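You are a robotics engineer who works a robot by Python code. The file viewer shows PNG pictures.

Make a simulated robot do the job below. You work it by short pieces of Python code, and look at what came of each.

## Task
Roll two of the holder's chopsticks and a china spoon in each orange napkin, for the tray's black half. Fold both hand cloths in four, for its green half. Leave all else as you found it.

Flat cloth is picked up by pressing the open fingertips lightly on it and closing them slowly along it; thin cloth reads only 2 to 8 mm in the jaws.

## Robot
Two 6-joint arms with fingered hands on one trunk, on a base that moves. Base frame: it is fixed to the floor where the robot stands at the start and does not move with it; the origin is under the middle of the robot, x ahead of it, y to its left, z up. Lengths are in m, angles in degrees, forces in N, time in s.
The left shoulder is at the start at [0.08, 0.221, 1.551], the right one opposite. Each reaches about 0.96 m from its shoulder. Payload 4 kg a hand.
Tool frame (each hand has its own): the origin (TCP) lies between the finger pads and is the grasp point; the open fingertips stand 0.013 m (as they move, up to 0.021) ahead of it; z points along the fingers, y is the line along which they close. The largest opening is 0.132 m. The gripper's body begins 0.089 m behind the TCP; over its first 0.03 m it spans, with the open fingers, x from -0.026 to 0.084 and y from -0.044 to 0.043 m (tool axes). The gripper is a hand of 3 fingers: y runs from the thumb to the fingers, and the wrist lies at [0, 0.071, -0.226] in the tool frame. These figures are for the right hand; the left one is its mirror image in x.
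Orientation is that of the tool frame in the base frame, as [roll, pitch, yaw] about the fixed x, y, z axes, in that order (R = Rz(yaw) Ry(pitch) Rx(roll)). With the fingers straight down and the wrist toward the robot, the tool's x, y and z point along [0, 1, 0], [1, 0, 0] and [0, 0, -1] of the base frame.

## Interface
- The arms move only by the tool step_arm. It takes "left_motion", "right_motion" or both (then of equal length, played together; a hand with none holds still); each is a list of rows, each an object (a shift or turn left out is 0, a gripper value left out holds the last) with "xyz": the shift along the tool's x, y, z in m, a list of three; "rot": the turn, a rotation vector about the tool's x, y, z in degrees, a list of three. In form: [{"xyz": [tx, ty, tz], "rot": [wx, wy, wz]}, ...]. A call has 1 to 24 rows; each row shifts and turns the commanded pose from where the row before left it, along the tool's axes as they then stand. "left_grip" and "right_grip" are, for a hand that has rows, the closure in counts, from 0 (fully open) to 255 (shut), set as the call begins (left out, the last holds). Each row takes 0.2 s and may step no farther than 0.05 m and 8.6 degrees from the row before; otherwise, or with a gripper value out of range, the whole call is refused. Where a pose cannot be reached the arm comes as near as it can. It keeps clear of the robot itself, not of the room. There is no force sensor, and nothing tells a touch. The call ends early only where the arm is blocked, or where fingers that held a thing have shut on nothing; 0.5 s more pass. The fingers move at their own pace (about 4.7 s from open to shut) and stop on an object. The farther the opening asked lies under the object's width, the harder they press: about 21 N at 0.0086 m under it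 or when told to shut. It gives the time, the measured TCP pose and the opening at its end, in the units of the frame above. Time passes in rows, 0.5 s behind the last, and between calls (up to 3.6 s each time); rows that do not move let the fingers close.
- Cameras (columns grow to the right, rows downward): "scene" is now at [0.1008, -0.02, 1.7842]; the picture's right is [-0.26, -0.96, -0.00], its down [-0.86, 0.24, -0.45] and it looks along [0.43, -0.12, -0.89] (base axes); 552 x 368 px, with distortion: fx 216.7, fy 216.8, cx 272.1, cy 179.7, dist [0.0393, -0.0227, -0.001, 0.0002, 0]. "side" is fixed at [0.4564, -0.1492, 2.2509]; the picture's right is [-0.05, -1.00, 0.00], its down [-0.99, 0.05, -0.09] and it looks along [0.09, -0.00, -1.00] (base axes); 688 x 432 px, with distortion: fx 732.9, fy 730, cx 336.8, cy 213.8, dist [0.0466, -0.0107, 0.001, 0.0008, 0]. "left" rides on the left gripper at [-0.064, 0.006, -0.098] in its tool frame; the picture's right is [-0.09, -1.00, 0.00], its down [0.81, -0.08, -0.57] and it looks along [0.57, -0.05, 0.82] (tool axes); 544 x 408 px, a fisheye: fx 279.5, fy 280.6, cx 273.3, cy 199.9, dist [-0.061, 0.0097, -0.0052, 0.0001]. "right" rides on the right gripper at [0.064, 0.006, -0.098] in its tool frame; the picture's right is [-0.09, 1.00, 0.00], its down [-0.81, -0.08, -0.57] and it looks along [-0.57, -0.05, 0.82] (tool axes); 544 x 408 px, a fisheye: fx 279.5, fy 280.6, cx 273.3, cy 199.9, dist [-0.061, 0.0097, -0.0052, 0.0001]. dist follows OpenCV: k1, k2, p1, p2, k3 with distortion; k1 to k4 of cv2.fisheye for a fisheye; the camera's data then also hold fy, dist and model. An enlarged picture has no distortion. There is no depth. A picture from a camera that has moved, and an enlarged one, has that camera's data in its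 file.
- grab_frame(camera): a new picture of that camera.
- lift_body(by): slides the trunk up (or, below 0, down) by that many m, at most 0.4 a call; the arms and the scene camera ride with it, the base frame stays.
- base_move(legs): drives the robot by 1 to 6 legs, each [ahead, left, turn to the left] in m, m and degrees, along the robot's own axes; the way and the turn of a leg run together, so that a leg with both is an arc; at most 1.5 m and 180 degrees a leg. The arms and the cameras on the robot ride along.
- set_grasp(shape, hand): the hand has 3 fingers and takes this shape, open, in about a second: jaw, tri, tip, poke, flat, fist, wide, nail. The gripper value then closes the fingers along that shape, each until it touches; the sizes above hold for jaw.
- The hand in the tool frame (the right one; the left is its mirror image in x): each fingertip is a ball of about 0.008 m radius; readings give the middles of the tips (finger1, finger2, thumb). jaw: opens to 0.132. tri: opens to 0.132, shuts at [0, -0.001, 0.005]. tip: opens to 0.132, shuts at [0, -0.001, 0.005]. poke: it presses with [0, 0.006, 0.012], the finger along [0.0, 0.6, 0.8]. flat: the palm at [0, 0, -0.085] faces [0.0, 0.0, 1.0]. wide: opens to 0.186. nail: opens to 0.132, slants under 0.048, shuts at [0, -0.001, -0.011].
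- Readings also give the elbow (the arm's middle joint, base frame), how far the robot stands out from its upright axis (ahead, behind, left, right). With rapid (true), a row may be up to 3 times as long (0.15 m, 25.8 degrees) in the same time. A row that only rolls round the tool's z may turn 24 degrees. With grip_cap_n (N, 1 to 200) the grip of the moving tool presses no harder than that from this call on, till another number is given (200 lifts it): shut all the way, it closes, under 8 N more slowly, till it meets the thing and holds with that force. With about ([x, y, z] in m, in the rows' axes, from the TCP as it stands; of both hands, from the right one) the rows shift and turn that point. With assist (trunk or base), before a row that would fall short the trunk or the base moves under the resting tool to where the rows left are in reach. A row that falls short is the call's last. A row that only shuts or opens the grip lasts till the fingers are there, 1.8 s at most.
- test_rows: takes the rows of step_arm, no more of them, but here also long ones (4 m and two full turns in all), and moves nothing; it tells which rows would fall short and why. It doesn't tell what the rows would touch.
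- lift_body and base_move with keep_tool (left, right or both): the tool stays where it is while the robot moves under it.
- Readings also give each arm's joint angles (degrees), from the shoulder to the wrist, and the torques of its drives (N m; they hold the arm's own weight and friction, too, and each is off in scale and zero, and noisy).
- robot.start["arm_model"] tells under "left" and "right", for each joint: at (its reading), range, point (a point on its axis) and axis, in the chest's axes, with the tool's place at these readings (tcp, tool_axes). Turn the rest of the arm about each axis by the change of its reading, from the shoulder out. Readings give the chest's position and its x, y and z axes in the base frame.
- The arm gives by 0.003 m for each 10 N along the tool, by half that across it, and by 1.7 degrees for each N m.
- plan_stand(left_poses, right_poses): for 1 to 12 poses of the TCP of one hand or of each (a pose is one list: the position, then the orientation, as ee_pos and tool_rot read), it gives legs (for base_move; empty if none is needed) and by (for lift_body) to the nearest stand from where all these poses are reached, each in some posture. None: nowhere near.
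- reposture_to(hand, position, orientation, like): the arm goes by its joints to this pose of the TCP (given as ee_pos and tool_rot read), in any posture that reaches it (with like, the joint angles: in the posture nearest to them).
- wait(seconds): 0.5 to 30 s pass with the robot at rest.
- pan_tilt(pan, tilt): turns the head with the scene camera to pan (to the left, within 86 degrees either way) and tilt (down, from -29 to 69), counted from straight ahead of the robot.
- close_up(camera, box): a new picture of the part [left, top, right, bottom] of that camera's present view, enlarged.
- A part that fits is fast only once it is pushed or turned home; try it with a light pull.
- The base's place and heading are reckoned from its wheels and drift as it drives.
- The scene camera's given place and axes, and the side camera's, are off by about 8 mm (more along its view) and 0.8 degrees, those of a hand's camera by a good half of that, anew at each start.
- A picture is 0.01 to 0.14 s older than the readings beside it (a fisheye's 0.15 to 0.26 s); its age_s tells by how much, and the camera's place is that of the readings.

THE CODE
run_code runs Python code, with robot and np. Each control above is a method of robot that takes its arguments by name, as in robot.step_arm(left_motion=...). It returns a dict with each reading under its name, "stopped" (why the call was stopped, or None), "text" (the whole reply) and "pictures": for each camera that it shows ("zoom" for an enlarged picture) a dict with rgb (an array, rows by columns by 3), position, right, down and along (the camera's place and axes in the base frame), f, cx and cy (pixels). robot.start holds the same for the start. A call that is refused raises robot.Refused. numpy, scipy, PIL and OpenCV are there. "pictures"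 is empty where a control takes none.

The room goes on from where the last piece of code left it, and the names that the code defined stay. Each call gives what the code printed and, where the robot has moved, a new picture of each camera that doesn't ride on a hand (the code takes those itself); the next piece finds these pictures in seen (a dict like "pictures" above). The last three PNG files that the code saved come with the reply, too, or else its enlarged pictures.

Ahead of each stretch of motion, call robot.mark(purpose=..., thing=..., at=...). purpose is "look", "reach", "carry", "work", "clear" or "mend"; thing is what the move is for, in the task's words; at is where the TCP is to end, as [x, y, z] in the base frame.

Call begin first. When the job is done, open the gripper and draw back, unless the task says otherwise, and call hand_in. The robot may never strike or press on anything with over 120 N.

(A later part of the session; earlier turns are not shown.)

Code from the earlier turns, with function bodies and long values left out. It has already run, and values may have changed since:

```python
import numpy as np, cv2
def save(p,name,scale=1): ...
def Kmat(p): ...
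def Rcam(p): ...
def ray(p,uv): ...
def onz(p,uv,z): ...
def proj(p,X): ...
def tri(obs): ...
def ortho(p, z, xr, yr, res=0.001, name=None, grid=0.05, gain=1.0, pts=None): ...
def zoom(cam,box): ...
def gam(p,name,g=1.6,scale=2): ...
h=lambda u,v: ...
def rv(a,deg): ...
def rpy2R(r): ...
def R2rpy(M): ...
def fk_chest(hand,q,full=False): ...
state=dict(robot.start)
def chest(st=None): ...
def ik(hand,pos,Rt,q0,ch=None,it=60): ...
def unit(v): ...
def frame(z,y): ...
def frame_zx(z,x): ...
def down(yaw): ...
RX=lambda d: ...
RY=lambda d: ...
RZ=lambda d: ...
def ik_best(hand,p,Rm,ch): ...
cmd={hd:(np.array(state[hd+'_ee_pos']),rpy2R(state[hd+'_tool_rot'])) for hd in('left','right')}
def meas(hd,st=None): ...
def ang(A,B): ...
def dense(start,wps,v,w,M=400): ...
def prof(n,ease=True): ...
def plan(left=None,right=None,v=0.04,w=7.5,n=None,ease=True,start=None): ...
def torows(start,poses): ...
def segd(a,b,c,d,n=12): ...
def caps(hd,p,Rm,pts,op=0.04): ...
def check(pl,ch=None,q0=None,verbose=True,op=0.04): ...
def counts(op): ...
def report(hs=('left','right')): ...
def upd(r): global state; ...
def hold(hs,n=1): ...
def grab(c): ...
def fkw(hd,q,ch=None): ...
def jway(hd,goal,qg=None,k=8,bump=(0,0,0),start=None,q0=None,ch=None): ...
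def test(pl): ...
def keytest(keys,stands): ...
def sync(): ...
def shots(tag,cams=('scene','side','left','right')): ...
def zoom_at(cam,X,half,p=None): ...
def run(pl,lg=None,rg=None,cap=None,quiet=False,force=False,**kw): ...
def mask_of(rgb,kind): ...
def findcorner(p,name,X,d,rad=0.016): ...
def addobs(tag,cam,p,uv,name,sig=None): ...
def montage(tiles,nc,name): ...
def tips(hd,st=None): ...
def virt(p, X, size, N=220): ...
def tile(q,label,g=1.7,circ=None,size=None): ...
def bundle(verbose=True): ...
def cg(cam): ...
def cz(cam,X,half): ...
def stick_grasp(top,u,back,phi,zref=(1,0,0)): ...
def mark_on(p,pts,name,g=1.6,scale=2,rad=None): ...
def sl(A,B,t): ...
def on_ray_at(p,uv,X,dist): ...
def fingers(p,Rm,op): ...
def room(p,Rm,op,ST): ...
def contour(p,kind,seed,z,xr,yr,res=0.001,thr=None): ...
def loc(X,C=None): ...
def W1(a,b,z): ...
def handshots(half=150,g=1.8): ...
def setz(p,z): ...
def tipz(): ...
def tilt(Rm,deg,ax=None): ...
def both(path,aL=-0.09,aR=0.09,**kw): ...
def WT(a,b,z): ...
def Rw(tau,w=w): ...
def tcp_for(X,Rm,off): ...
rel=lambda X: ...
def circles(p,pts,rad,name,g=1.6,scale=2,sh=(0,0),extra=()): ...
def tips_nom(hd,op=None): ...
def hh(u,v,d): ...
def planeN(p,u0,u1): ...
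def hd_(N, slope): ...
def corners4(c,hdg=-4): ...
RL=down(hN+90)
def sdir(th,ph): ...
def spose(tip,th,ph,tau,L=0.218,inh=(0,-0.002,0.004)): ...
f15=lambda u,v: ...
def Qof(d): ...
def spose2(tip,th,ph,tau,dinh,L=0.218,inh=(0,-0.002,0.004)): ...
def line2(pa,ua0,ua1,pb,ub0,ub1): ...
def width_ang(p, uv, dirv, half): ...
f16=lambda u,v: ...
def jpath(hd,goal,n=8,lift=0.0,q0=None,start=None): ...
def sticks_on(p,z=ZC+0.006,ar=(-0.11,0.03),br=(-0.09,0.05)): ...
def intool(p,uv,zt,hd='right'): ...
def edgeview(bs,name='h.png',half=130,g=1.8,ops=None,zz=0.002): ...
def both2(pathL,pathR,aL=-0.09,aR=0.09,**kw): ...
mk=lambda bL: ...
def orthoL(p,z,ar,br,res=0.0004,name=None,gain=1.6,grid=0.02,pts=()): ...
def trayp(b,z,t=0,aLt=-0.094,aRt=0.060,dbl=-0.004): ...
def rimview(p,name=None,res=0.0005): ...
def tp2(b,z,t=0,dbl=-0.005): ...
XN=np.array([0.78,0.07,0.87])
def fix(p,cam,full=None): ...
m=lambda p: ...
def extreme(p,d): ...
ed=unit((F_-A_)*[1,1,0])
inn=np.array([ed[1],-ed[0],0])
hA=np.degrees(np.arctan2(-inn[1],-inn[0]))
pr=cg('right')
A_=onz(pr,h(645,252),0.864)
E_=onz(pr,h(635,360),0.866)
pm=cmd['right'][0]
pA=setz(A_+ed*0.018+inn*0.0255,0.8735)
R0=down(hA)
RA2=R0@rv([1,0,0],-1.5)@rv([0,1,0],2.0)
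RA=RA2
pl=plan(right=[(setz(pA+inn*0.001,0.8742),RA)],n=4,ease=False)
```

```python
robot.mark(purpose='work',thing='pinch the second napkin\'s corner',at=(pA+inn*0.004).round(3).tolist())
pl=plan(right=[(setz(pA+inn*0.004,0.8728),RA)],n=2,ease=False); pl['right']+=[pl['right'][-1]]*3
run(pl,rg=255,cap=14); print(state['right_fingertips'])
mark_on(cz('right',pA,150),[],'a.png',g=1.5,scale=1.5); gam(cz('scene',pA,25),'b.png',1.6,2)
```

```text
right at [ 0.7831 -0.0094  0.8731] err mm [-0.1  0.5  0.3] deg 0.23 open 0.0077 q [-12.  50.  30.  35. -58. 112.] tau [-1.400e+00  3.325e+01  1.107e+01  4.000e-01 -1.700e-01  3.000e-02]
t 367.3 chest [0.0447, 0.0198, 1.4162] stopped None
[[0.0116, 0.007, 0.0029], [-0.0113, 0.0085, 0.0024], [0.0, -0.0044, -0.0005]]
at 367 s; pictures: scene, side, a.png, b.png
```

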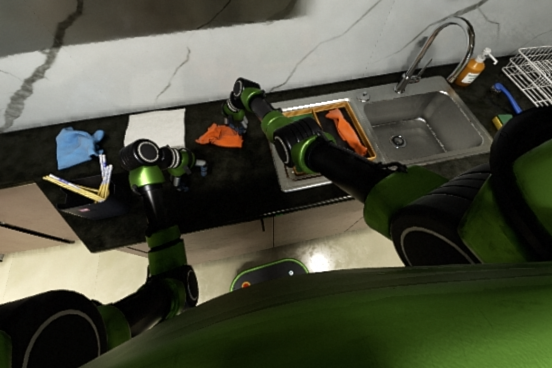

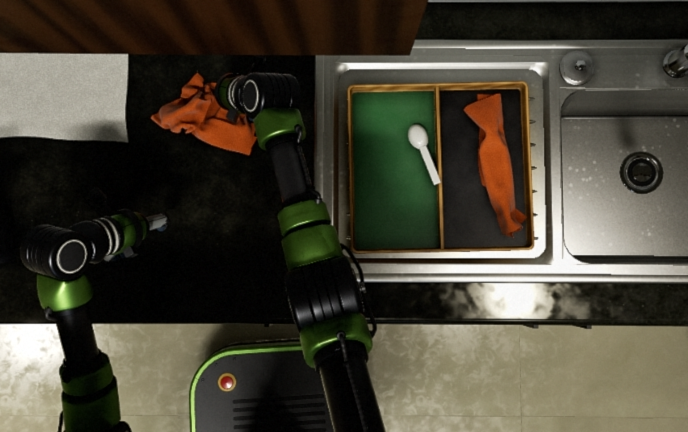

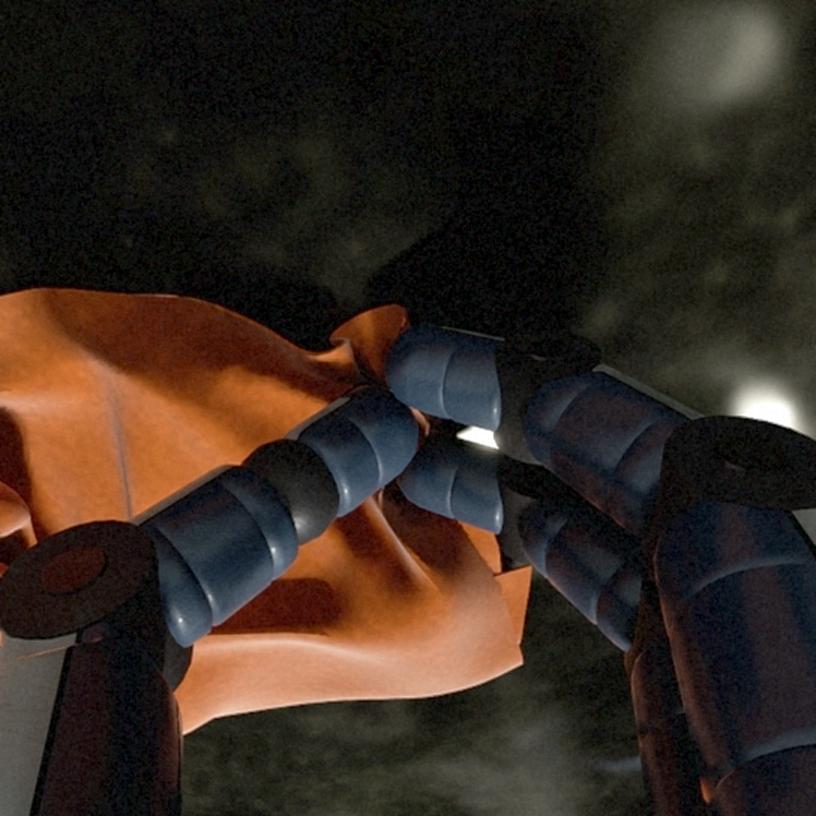

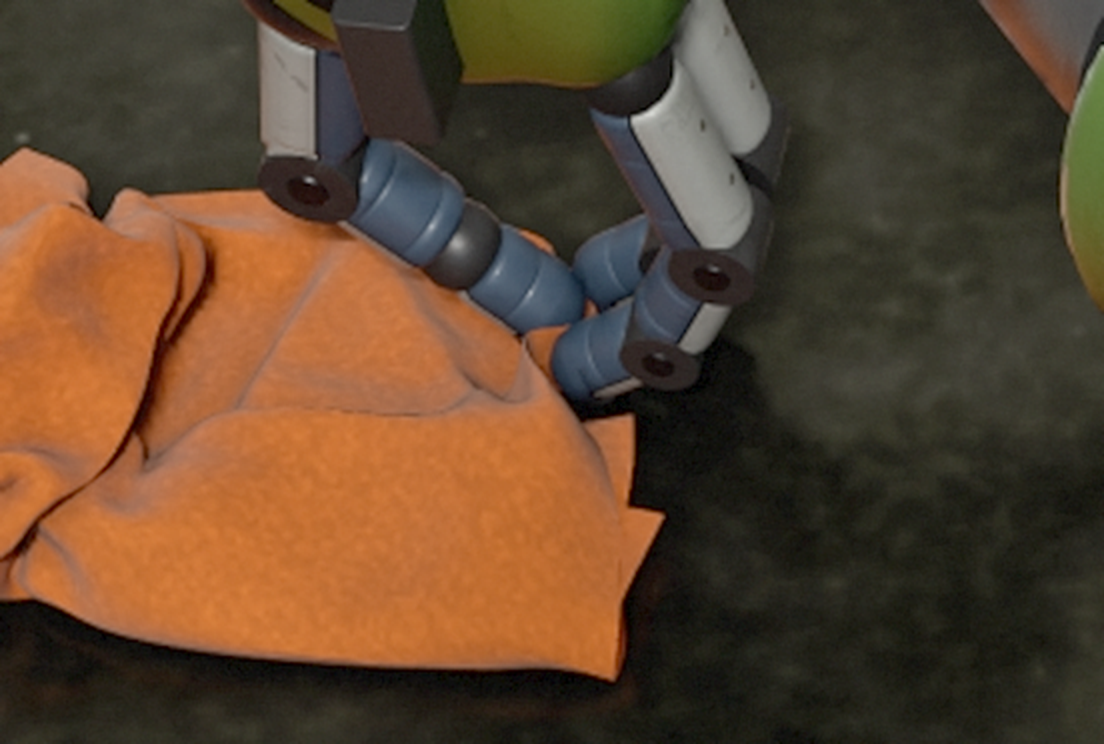

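```python
p0=cmd['right'][0]
robot.mark(purpose='carry',thing='second napkin, by its corner',at=[0.60,-0.06,1.0])
run(plan(right=[(p0+[-0.002,0,0.02],RA),(p0+[-0.012,-0.004,0.055],RA)],v=0.012)); print(state['right_fingertips'])
mark_on(cz('right',cmd['right'][0],190),[],'a.png',g=1.5,scale=1.5); gam(cz('scene',XN,35),'b.png',1.6,2)
```

```text
right at [ 0.7706 -0.0138  0.928 ] err mm [-0.6  0.1  0.2] deg 0.23 open 0.0031 q [-12.  43.  52.  31. -71. 122.] tau [-0.87 31.2  11.69  0.32 -0.19  0.07]
t 369.2 chest [0.0446, 0.0197, 1.4162] stopped None
[[0.0122, 0.0072, 0.0041], [-0.0123, 0.0081, 0.0029], [0.0001, -0.0031, 0.0009]]
at 369 s; pictures: scene, side, a.png, b.png
```

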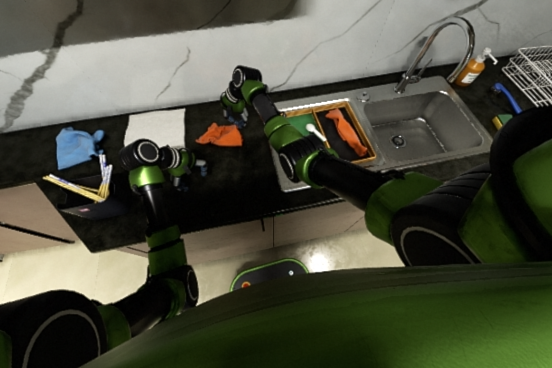

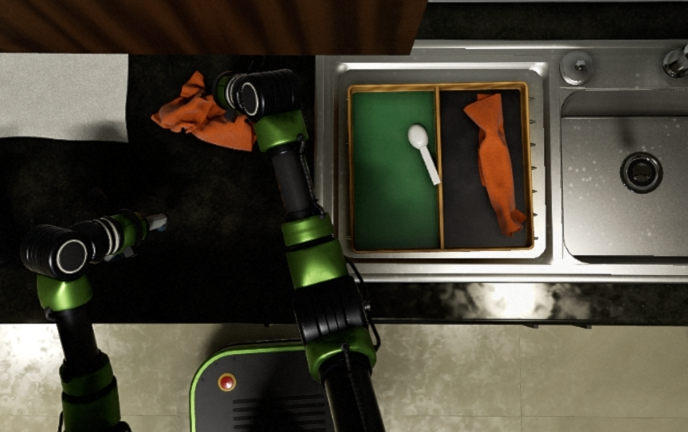

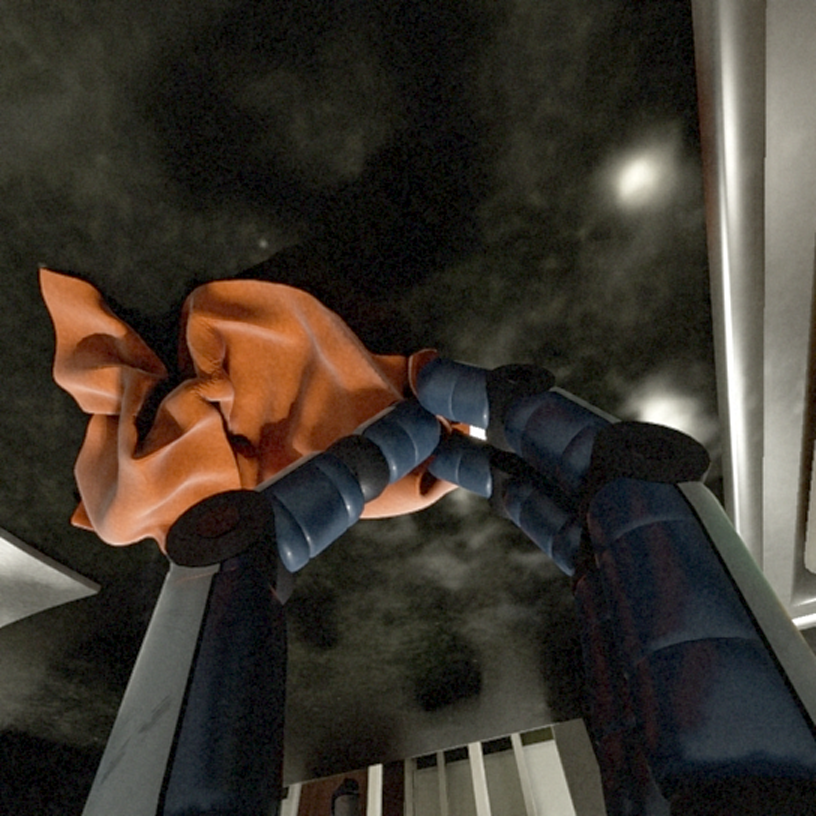

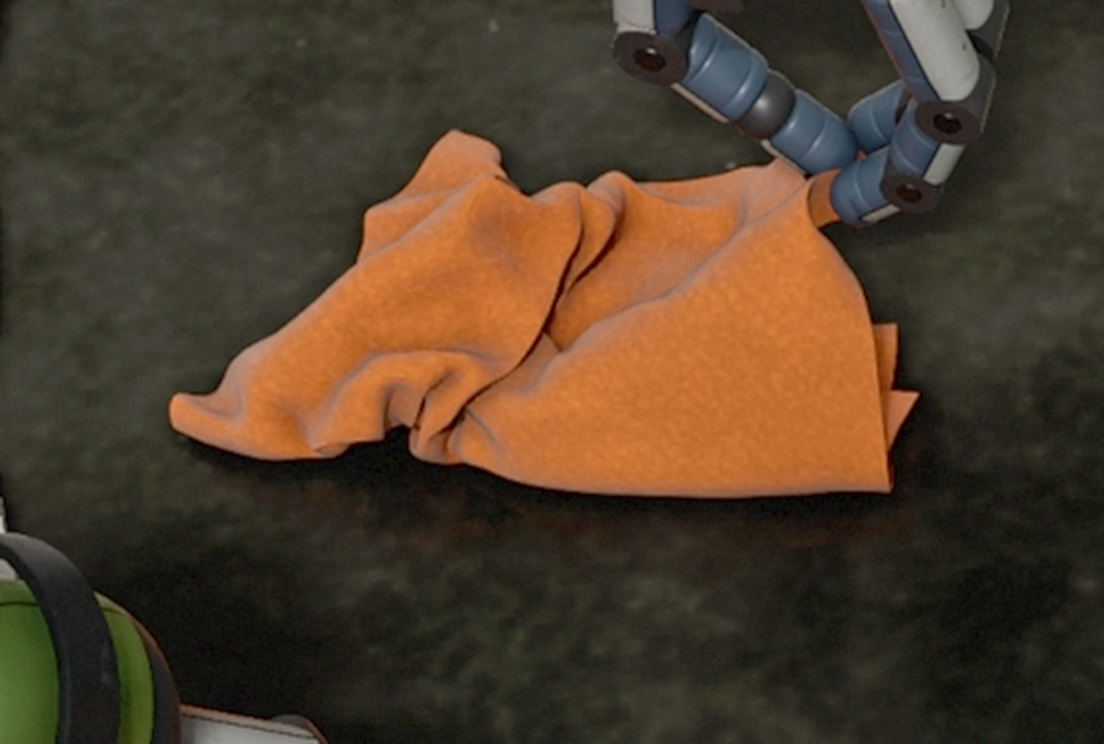

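```python
Rup=rv([0,1,0],-18)@down(-120)
pl=plan(right=[([0.745,-0.035,1.0],sl(RA,Rup,0.4)),([0.67,-0.06,1.07],sl(RA,Rup,0.85)),([0.62,-0.07,1.085],Rup)],v=0.022); check(pl,op=0.0)
run(pl); print(state['right_fingertips'])
XN=np.array([0.70,0.03,0.92])
gam(cz('side',XN,110),'a.png',1.7,2); gam(cz('scene',XN,55),'b.png',1.6,2); gam(cg('left'),'c.png',1.7,2)
```

```text
right 13 rows; ik err 0.0000 0.0 qmin [-12.  16.  54.  27. -91. 122.] qmax [-10.  42. 121.  31. -71. 136.] end [-10.  16. 121.  27. -91. 136.] dq 8.0
   near: {}
right at [ 0.6199 -0.0706  1.0849] err mm [-0.1 -0.6 -0.1] deg 0.18 open 0.0031 q [-10.  16. 121.  27. -92. 136.] tau [-1.710e+00  2.016e+01  9.770e+00  1.700e-01  3.500e-01  1.000e-02]
t 373.0 chest [0.0437, 0.0194, 1.4162] stopped None
[[0.0122, 0.0072, 0.0041], [-0.0123, 0.0081, 0.0029], [0.0001, -0.0031, 0.0009]]
at 373 s; pictures: scene, side, a.png, b.png, c.png
```

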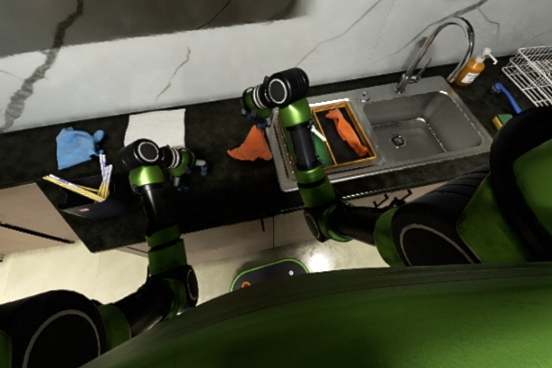

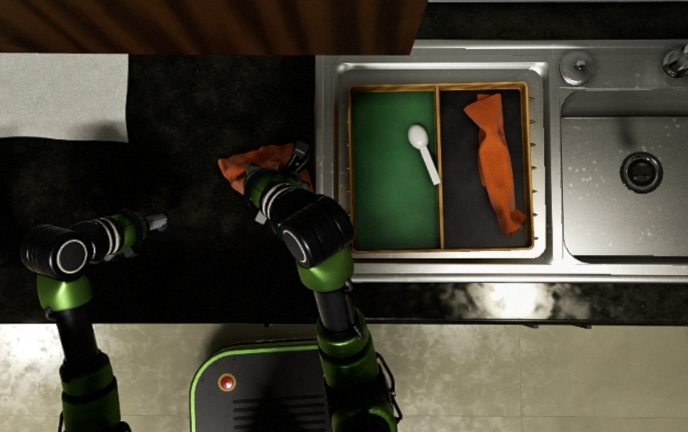

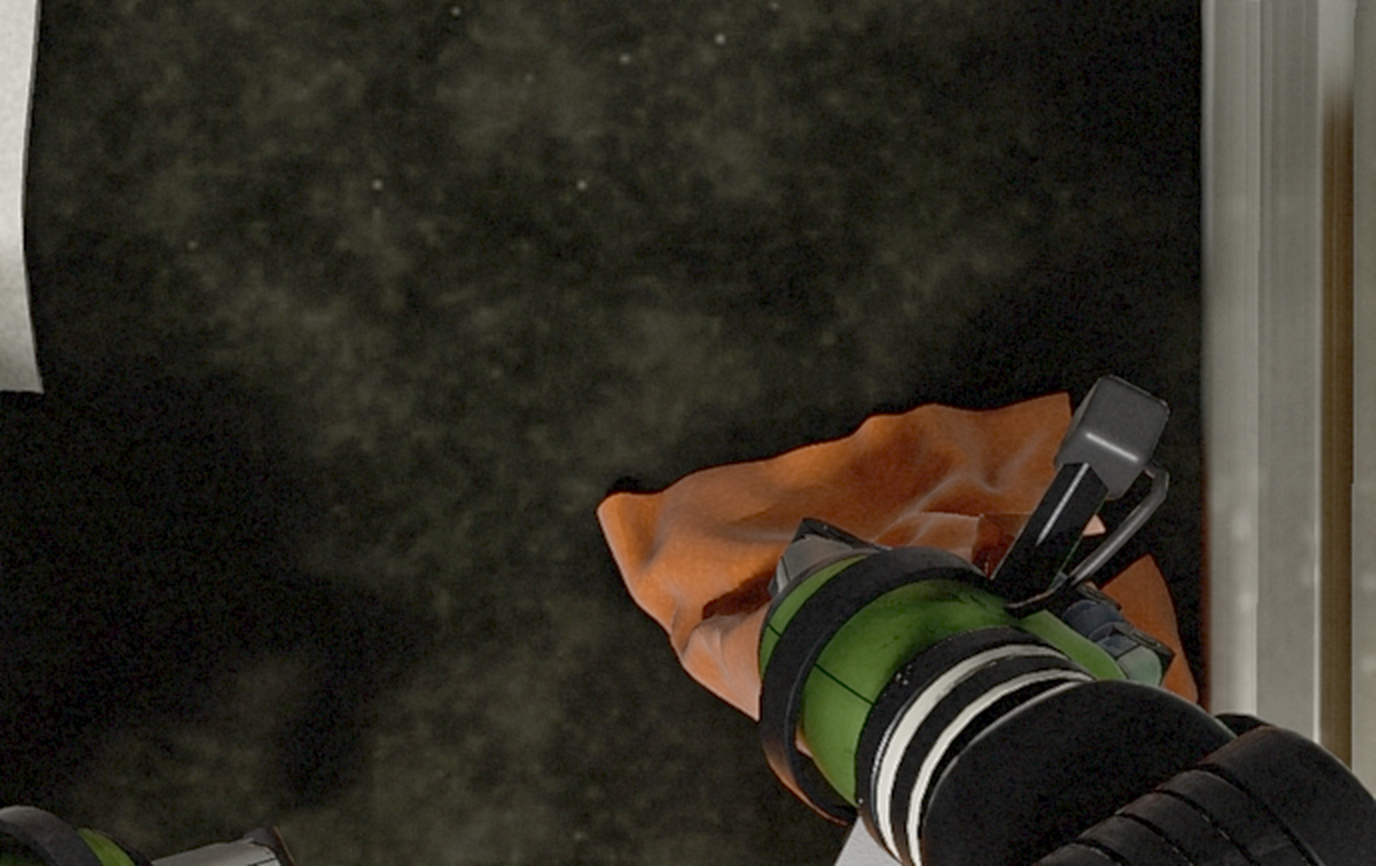

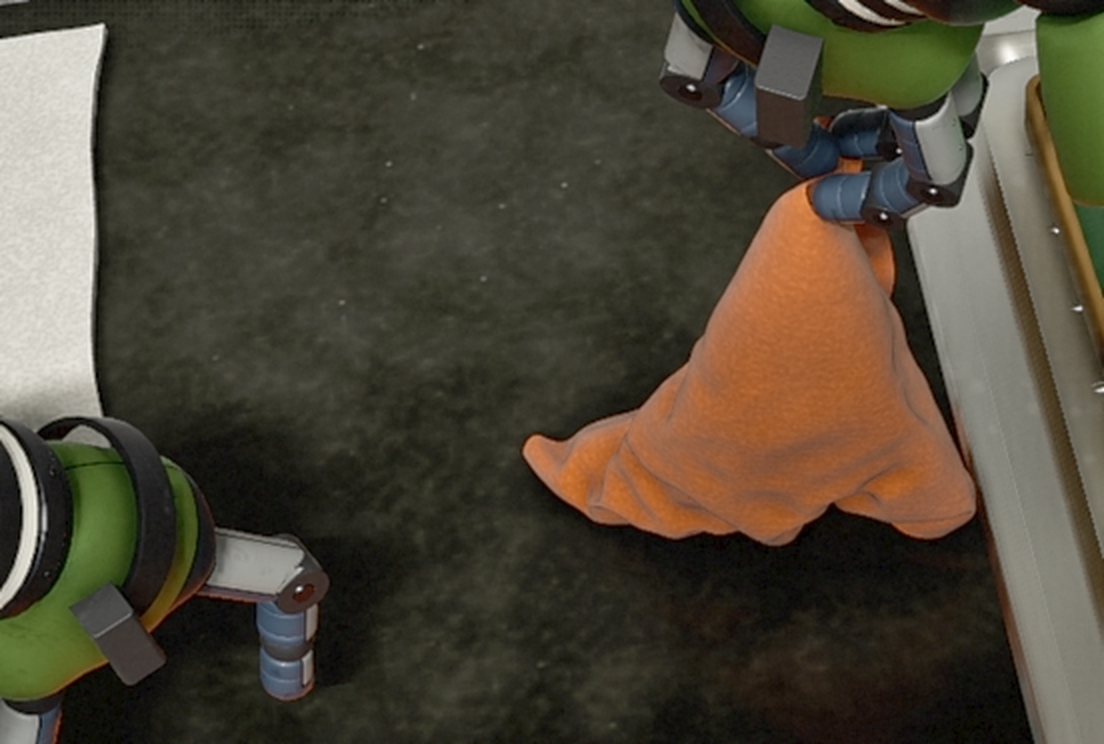

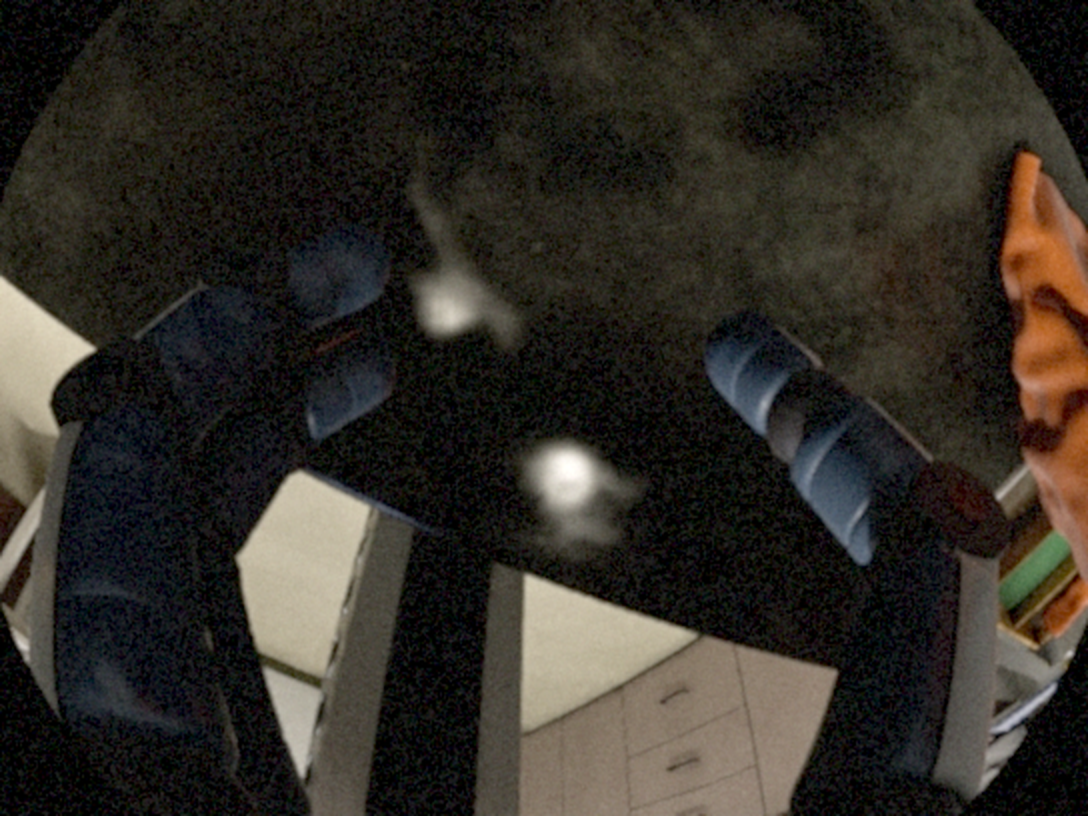

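```python
pr=cg('right'); gam(pr,'a.png',1.6,2)
zr=cz('right',np.array([0.66,-0.04,0.90]),110); gam(zr,'b.png',1.6,2)
```

```text
at 373 s; pictures: a.png, b.png
```

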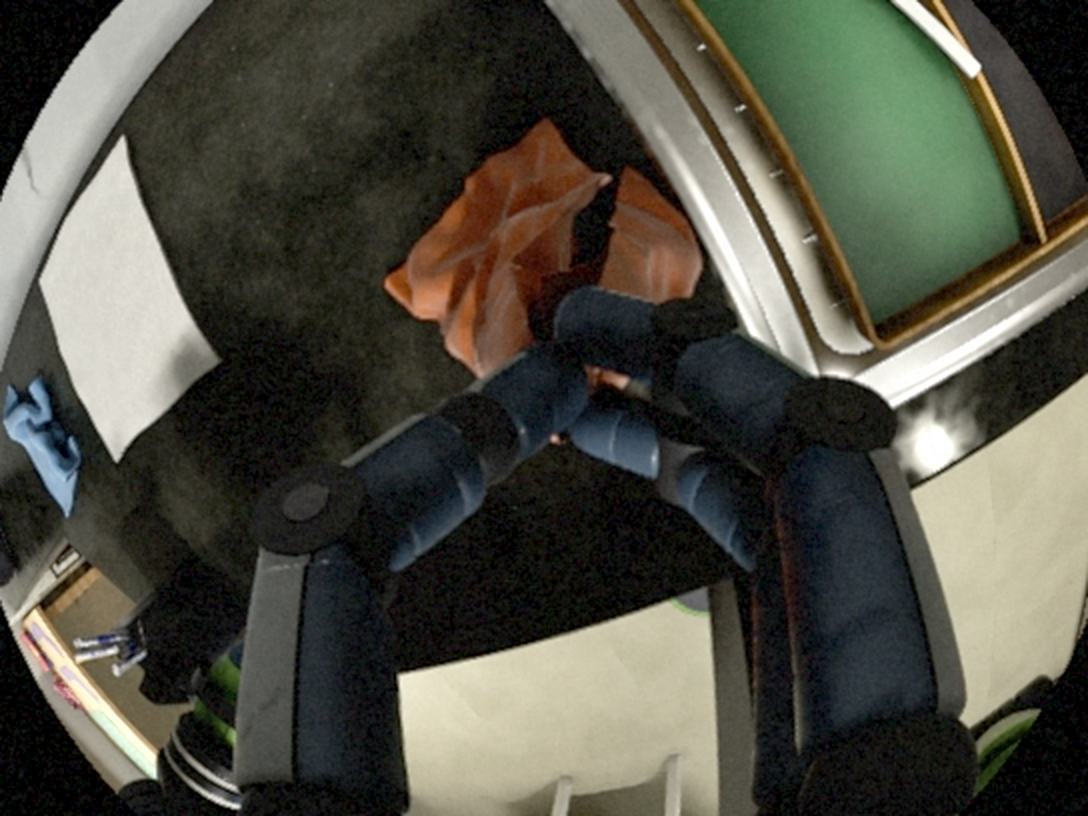

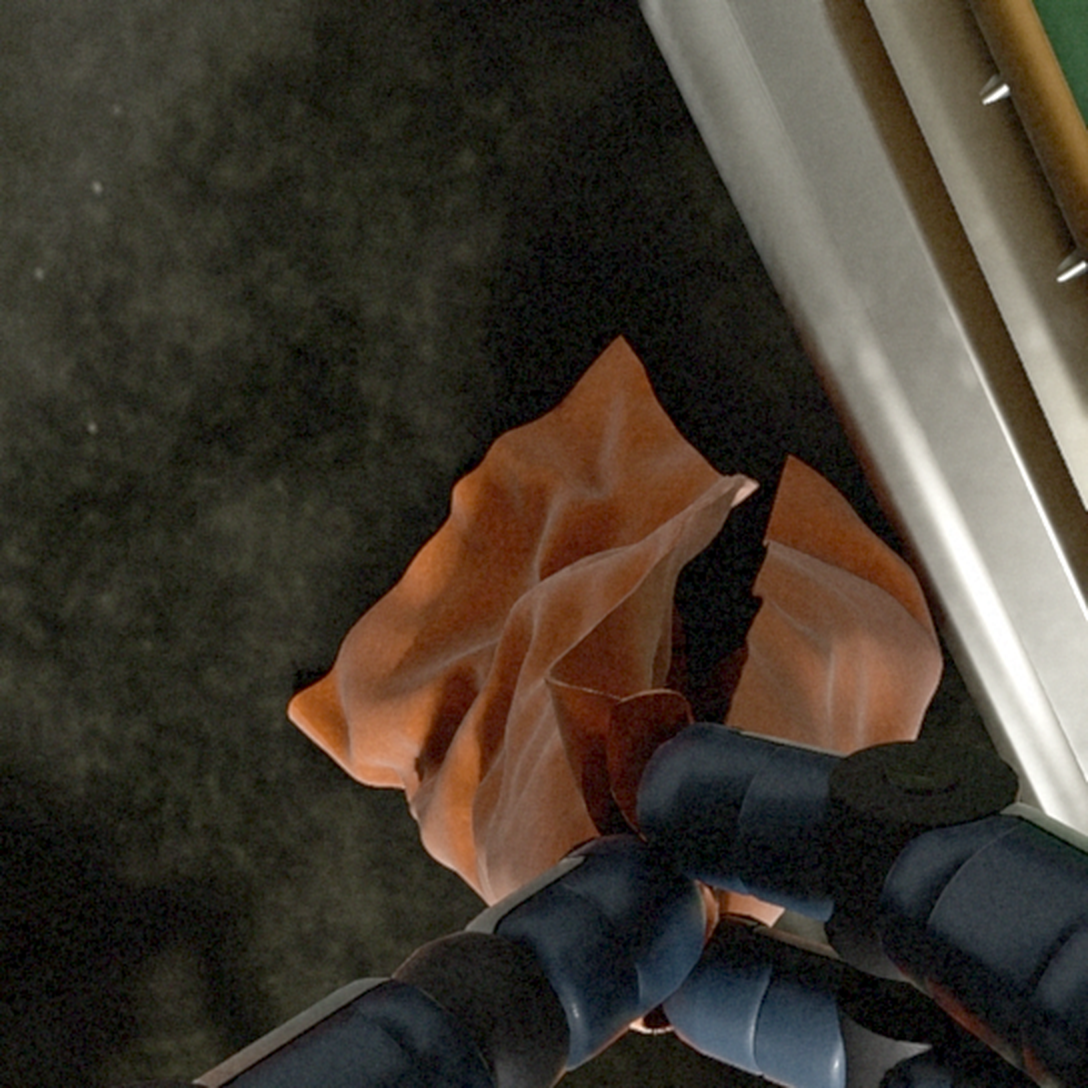

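```python
zs=cz('side',XN,110)
B_,res=tri([(zs,h(1067,395)),(zr,h(620,335))]); print(B_,res)
B_=onz(zs,h(1067,395),0.865); print(B_)
RB=down(135); dB=np.array([np.cos(np.radians(135)),np.sin(np.radians(135)),0])
pB=setz(B_+dB*0.029,0.8735)
Rr2=rv([1,0,0],8)@rv([0,1,0],-6)@down(-115)
wr=[([0.57,-0.11,1.045],sl(Rup,Rr2,0.5)),([0.525,-0.135,0.99],Rr2)]
wl=[([0.60,0.13,0.955],sl(cmd['left'][1],RB,0.5)),(pB+[-0.015,0.045,0.07],RB),(pB+[0,0.005,0.045],RB)]
a=plan(right=wr,n=9)['right']; b=plan(left=wl,n=12)['left']
pl={'left':b,'right':a+[a[-1]]*3}; check(pl,op=0.03); test(pl)
```

```text
[ 0.69637442 -0.09224435  0.96550536] [0.0002, 0.0002]
[ 0.71499809 -0.08721729  0.865     ]
left 12 rows; ik err 0.0000 0.0 qmin [-26.   7.  65.  14. -95. 126.] qmax [  0.  34. 110.  35. -62. 158.] end [-26.  34.  65.  14. -62. 158.] dq 6.0
   near: {}
right 12 rows; ik err 0.0000 0.0 qmin [ -9.   1. 121.  29. -96. 127.] qmax [  5.  15. 124.  45. -92. 136.] end [  5.   1. 122.  45. -96. 127.] dq 3.0
   near: {}
   arm-arm 0.082 ('wrist', 'palm', 11)
every row is in reach
left fingertips at the last pose, as now bent (base frame): [[0.675, -0.027, 0.914], [0.658, -0.044, 0.914], [0.722, -0.091, 0.915]]
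right fingertips at the last pose, as now bent (base frame): [[0.533, -0.145, 0.985], [0.511, -0.136, 0.985], [0.526, -0.132, 0.989]]
at 373 s; pictures: scene, side, 1159_zoom.png
```

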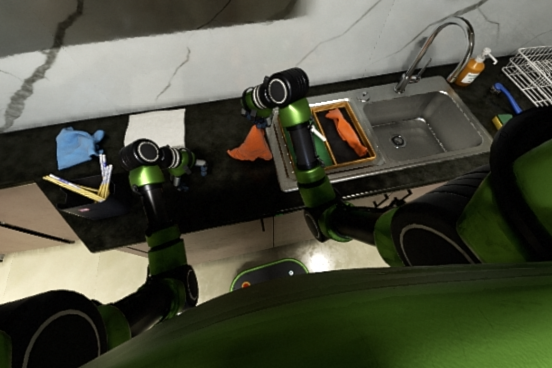

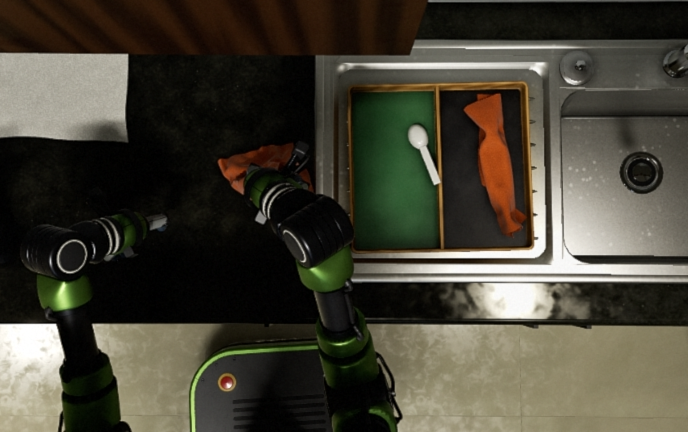

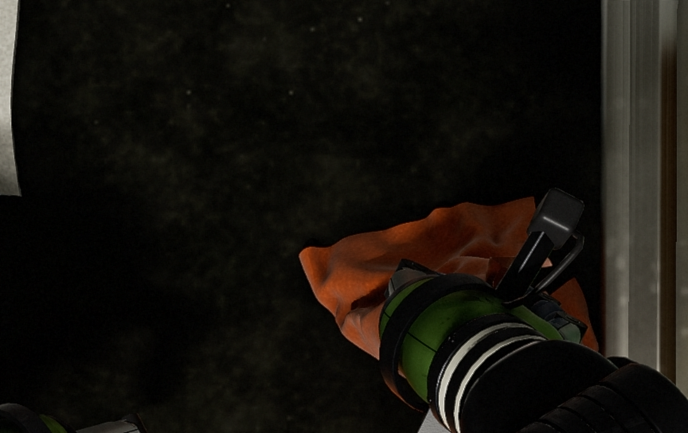

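```python
zc=cz('scene',XN,55)
print('left tip',tri([(zs,h(598,512)),(zr,h(289,712))]),tri([(zs,h(598,512)),(zc,h(524,450))]),tri([(zr,h(289,712)),(zc,h(524,450))]))
print('bump',tri([(zs,h(930,405)),(zr,h(503,436))]),tri([(zs,h(872,418)),(zr,h(455,487))]))
print('white tip',tri([(zs,h(1103,530)),(zr,h(757,485))]))
print('D',tri([(zs,h(1148,555)),(zr,h(790,457))]))
print(zr['position'], onz(zr,h(620,335),0.865))
```

```text
left tip (array([0.69006468, 0.05706598, 0.8665836 ]), [0.0036, 0.0036]) (array([0.68517681, 0.05615678, 0.87460291]), [0.0005, 0.0005]) (array([0.69361087, 0.05791349, 0.8641475 ]), [0.0008, 0.0008])
bump (array([ 0.71476273, -0.04673422,  0.87213692]), [0.0021, 0.0021]) (array([ 0.71085167, -0.02913067,  0.87755435]), [0.0021, 0.0021])
white tip (array([ 0.66157238, -0.09936991,  0.93849114]), [0.0002, 0.0002])
D (array([ 0.66961002, -0.1093231 ,  0.83468514]), [0.0011, 0.0011])
[ 0.64296798 -0.1032692   1.19498292] [ 0.71975643 -0.08774113  0.865     ]
at 373 s; pictures: 1163_zoom.png
```

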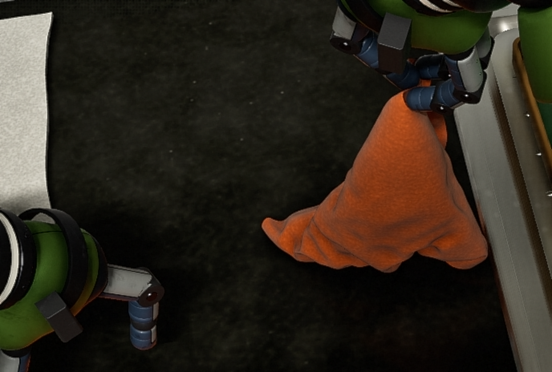

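```python
robot.mark(purpose='reach',thing='next corner of the second napkin',at=pB.round(3).tolist())
run(pl,lg=counts(0.025)); print(state['right_fingertips'])
pl_=cg('left'); T=tips_nom('left'); mark_on(pl_,[setz(t,0.865) for t in T]+[B_],'a.png',g=1.6)
gam(cz('side',XN,110),'b.png',1.7,2); gam(cz('scene',XN,55),'c.png',1.6,2)
```

```text
left at [ 0.6938 -0.063   0.918 ] err mm [-0.7 -1.3 -0.5] deg 0.25 open 0.0242 q [-26.  33.  67.  14. -62. 158.] tau [-0.48 18.29  9.88  0.13  0.6   0.06]
right at [ 0.5253 -0.1347  0.9895] err mm [ 0.3  0.3 -0.5] deg 0.24 open 0.0031 q [  5.   1. 123.  45. -96. 127.] tau [-2.01 13.88 10.03  0.59  0.26  0.  ]
t 376.6 chest [0.044, 0.0181, 1.4162] stopped None
[[0.0122, 0.0072, 0.0041], [-0.0123, 0.0081, 0.0029], [0.0001, -0.0031, 0.0009]]
at 377 s; pictures: scene, side, a.png, b.png, c.png
```

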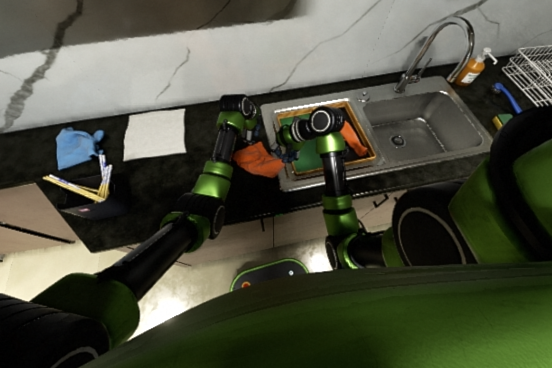

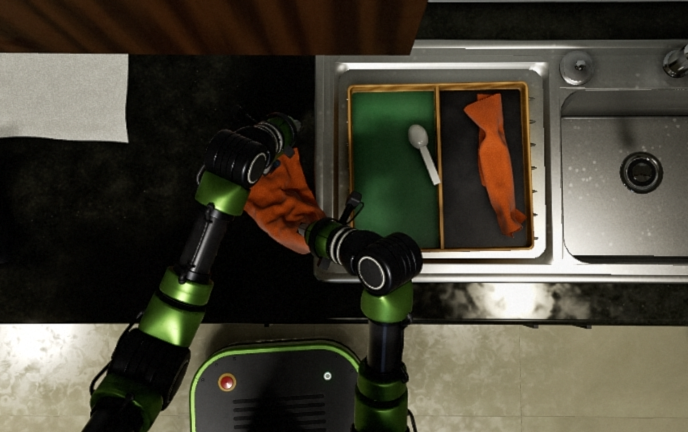

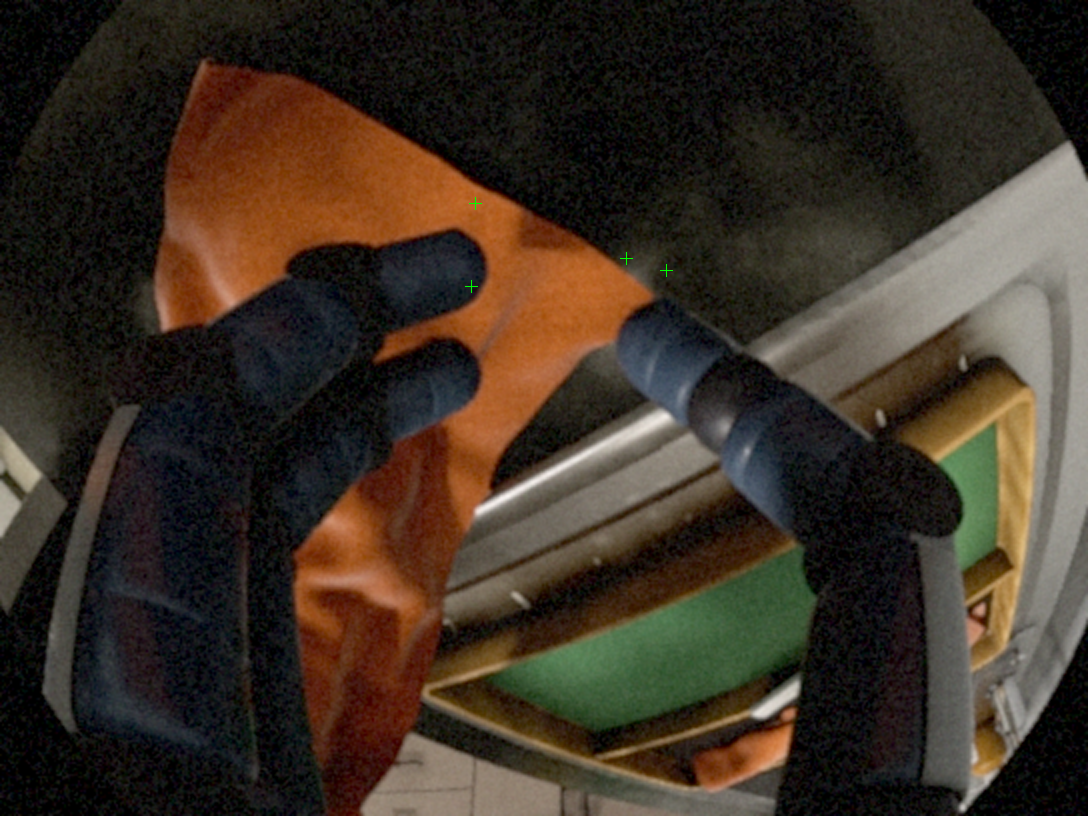

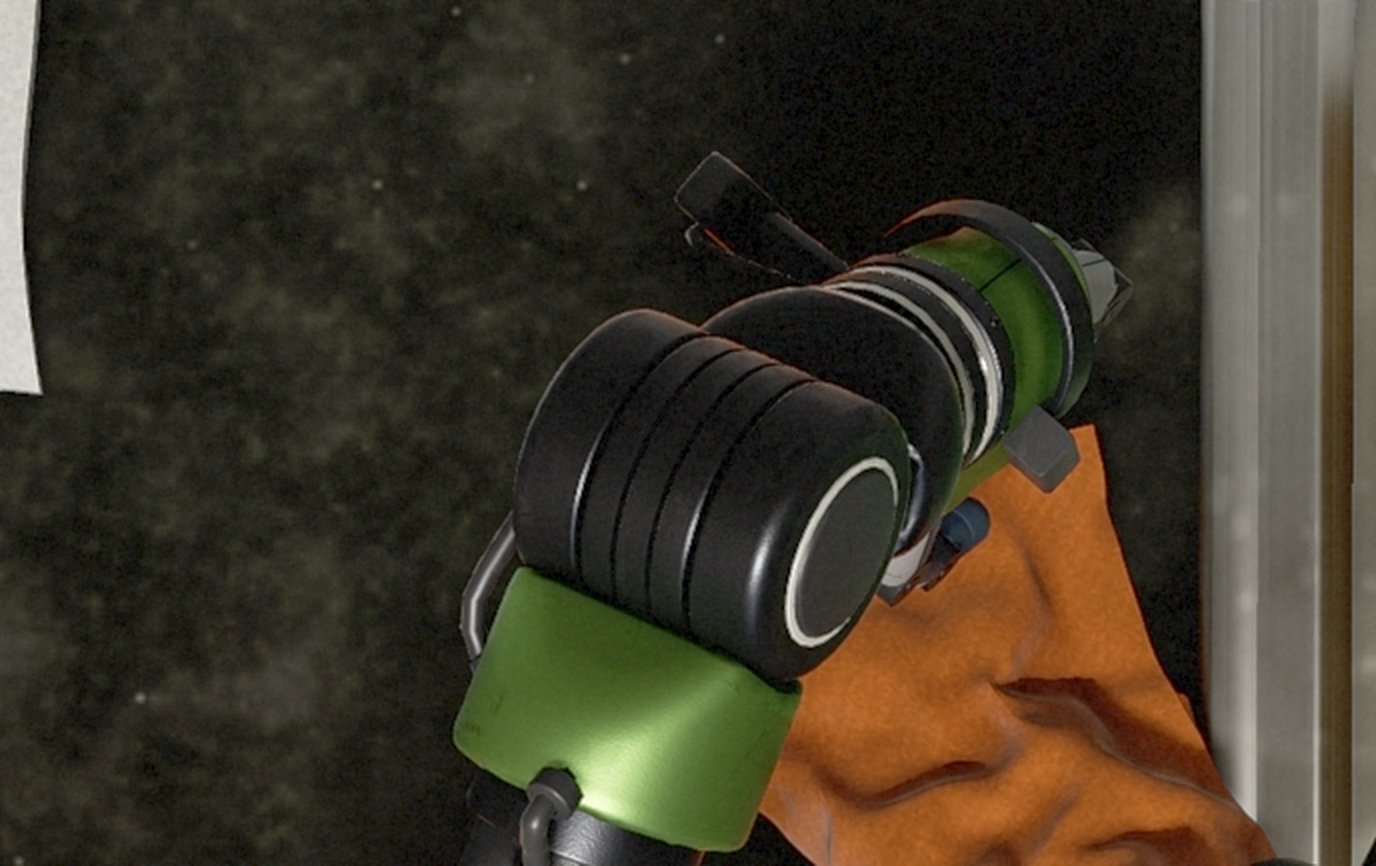

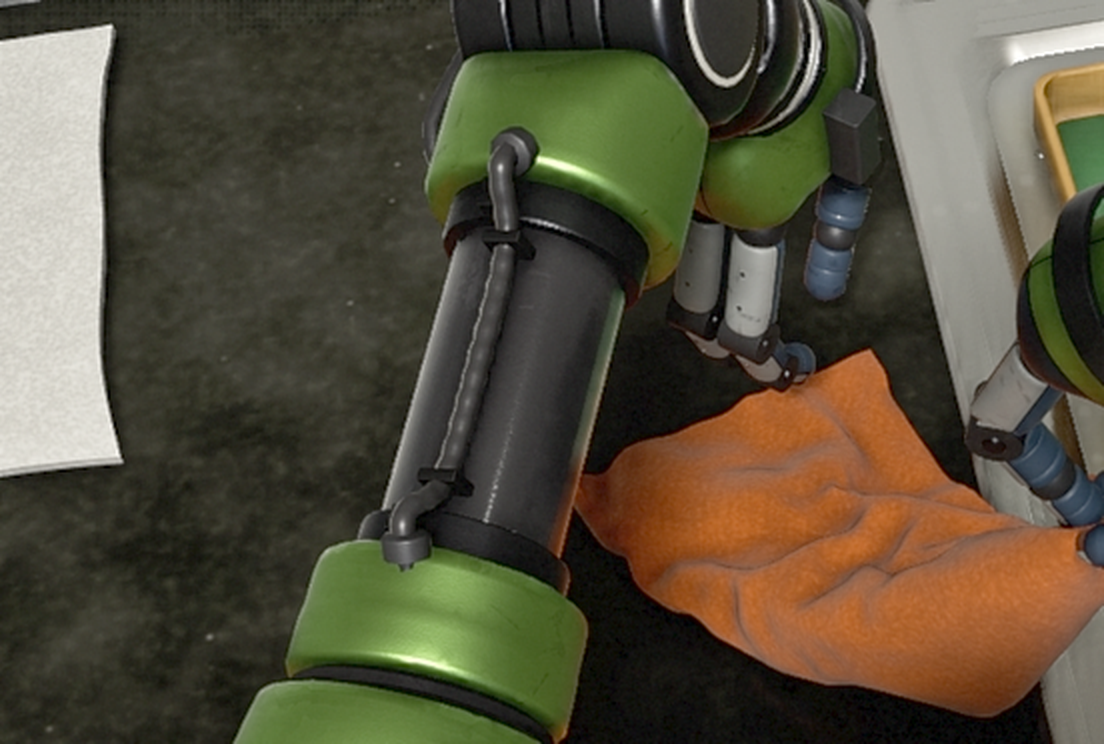

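```python
zs=cz('side',XN,110); zc=cz('scene',XN,55)
B_,res=tri([(zs,h(1094,425)),(zc,h(871,349))]); print(B_,res,onz(zs,h(1094,425),0.865))
e1_=onz(pl_,h(560,228),0.865); e2_=onz(pl_,h(650,292),0.865); e3_=onz(pl_,h(590,350),0.865); e4_=onz(pl_,h(615,343),0.865); print(e1_,e2_,e3_,e4_)
B_=onz(zs,h(1094,425),0.865)
dg=np.array([np.cos(np.radians(143)),np.sin(np.radians(143)),0]); RB=down(138)@rv([1,0,0],-1.2); dB=down(138)[:,1]
pB=setz(B_+dg*0.010+dB*0.0208,0.8735); print(pB)
sync()
run(plan(left=[(setz(pB,0.895),RB),(setz(pB,0.881),RB)],v=0.012))
pl_=cz('left',pB,150); T=tips_nom('left'); mark_on(pl_,[setz(t,0.864) for t in T],'a.png',g=1.6,scale=1.5)
```

```text
[ 0.70549329 -0.09455554  0.86472202] [0.0004, 0.0004] [ 0.70530905 -0.09498412  0.865     ]
[ 0.69994314 -0.05972204  0.865     ] [ 0.70758818 -0.08981629  0.865     ] [ 0.68313391 -0.09395846  0.865     ] [ 0.69019477 -0.09672647  0.865     ]
[ 0.68186528 -0.07504805  0.8735    ]
left at [ 0.6818 -0.0751  0.8817] err mm [-0.1 -0.1  0.7] deg 0.30 open 0.0242 q [-28.  32.  62.  10. -57. 163.] tau [-0.93 17.96  8.69  0.14  0.64 -0.02]
t 378.0 chest [0.044, 0.0181, 1.4162] stopped None
at 378 s; pictures: scene, side, a.png
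```

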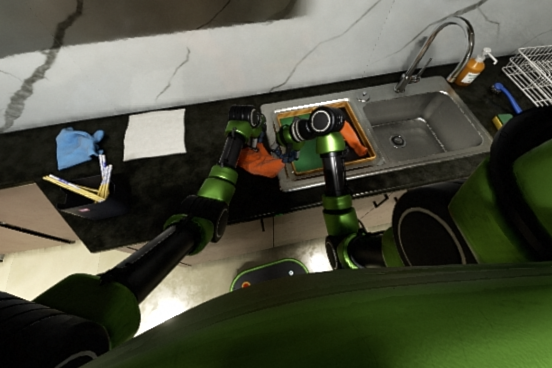

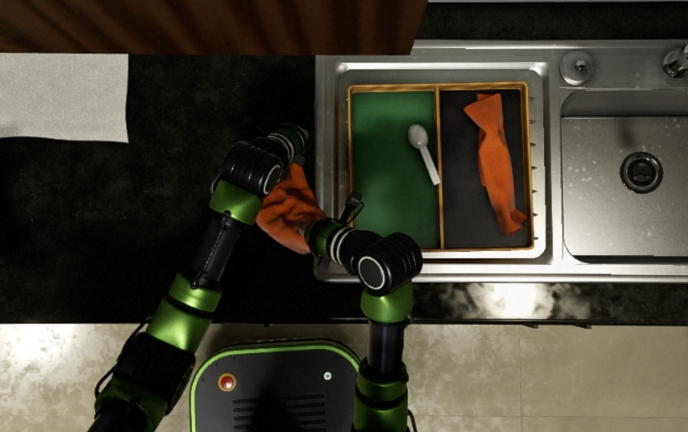

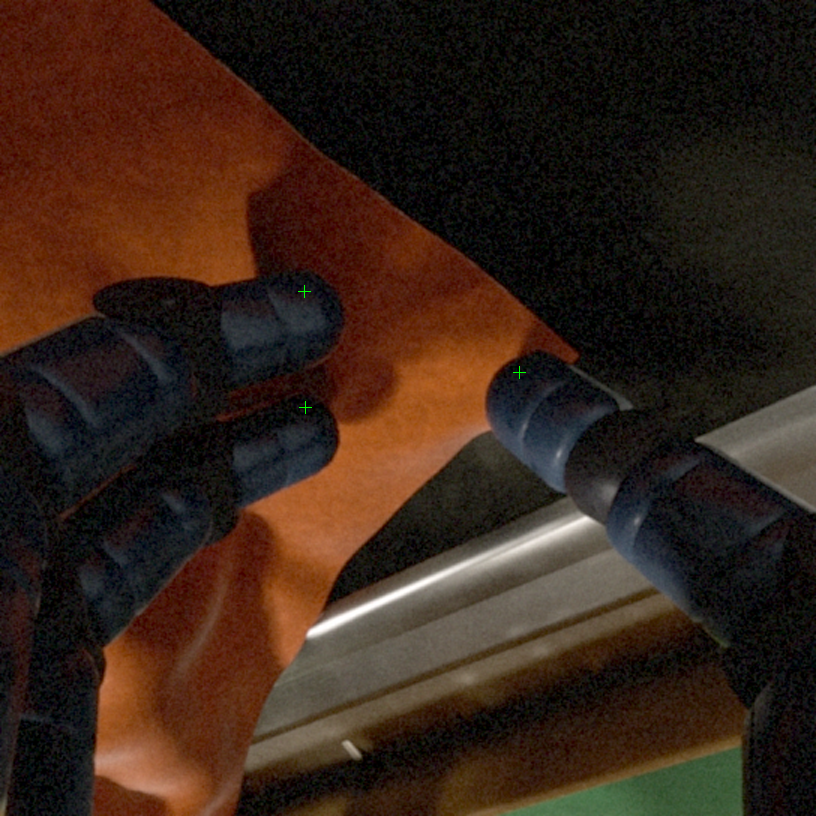

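```python
run(plan(left=[(setz(pB,0.873),RB)],n=2,ease=False),quiet=True); print(tipz()[0])
robot.mark(purpose='work',thing='pinch the second napkin\'s next corner',at=(pB+dB*0.008).round(3).tolist())
pl=plan(left=[(setz(pB+dB*0.008,0.8735),RB)],n=3,ease=False); pl['left']+=[pl['left'][-1]]*2
run(pl,lg=255,cap=14); print(state['left_fingertips'])
mark_on(cz('left',pB,150),[],'a.png',g=1.7,scale=1.5); gam(cz('scene',pB,25),'b.png',1.6,2)
```

```text
[0.8636, 0.8621, 0.8644]
left at [ 0.6771 -0.0706  0.877 ] err mm [ 1.2 -0.9  3.5] deg 0.55 open 0.0 q [-28.  31.  64.  10. -57. 163.] tau [-1.25 14.3   6.93 -0.06  0.18  0.13]
t 380.4 chest [0.043, 0.0183, 1.4163] stopped None
[[-0.0122, 0.0039, 0.0057], [0.0115, 0.0048, 0.0063], [-0.0009, -0.0063, 0.0056]]
at 380 s; pictures: scene, side, a.png, b.png
```

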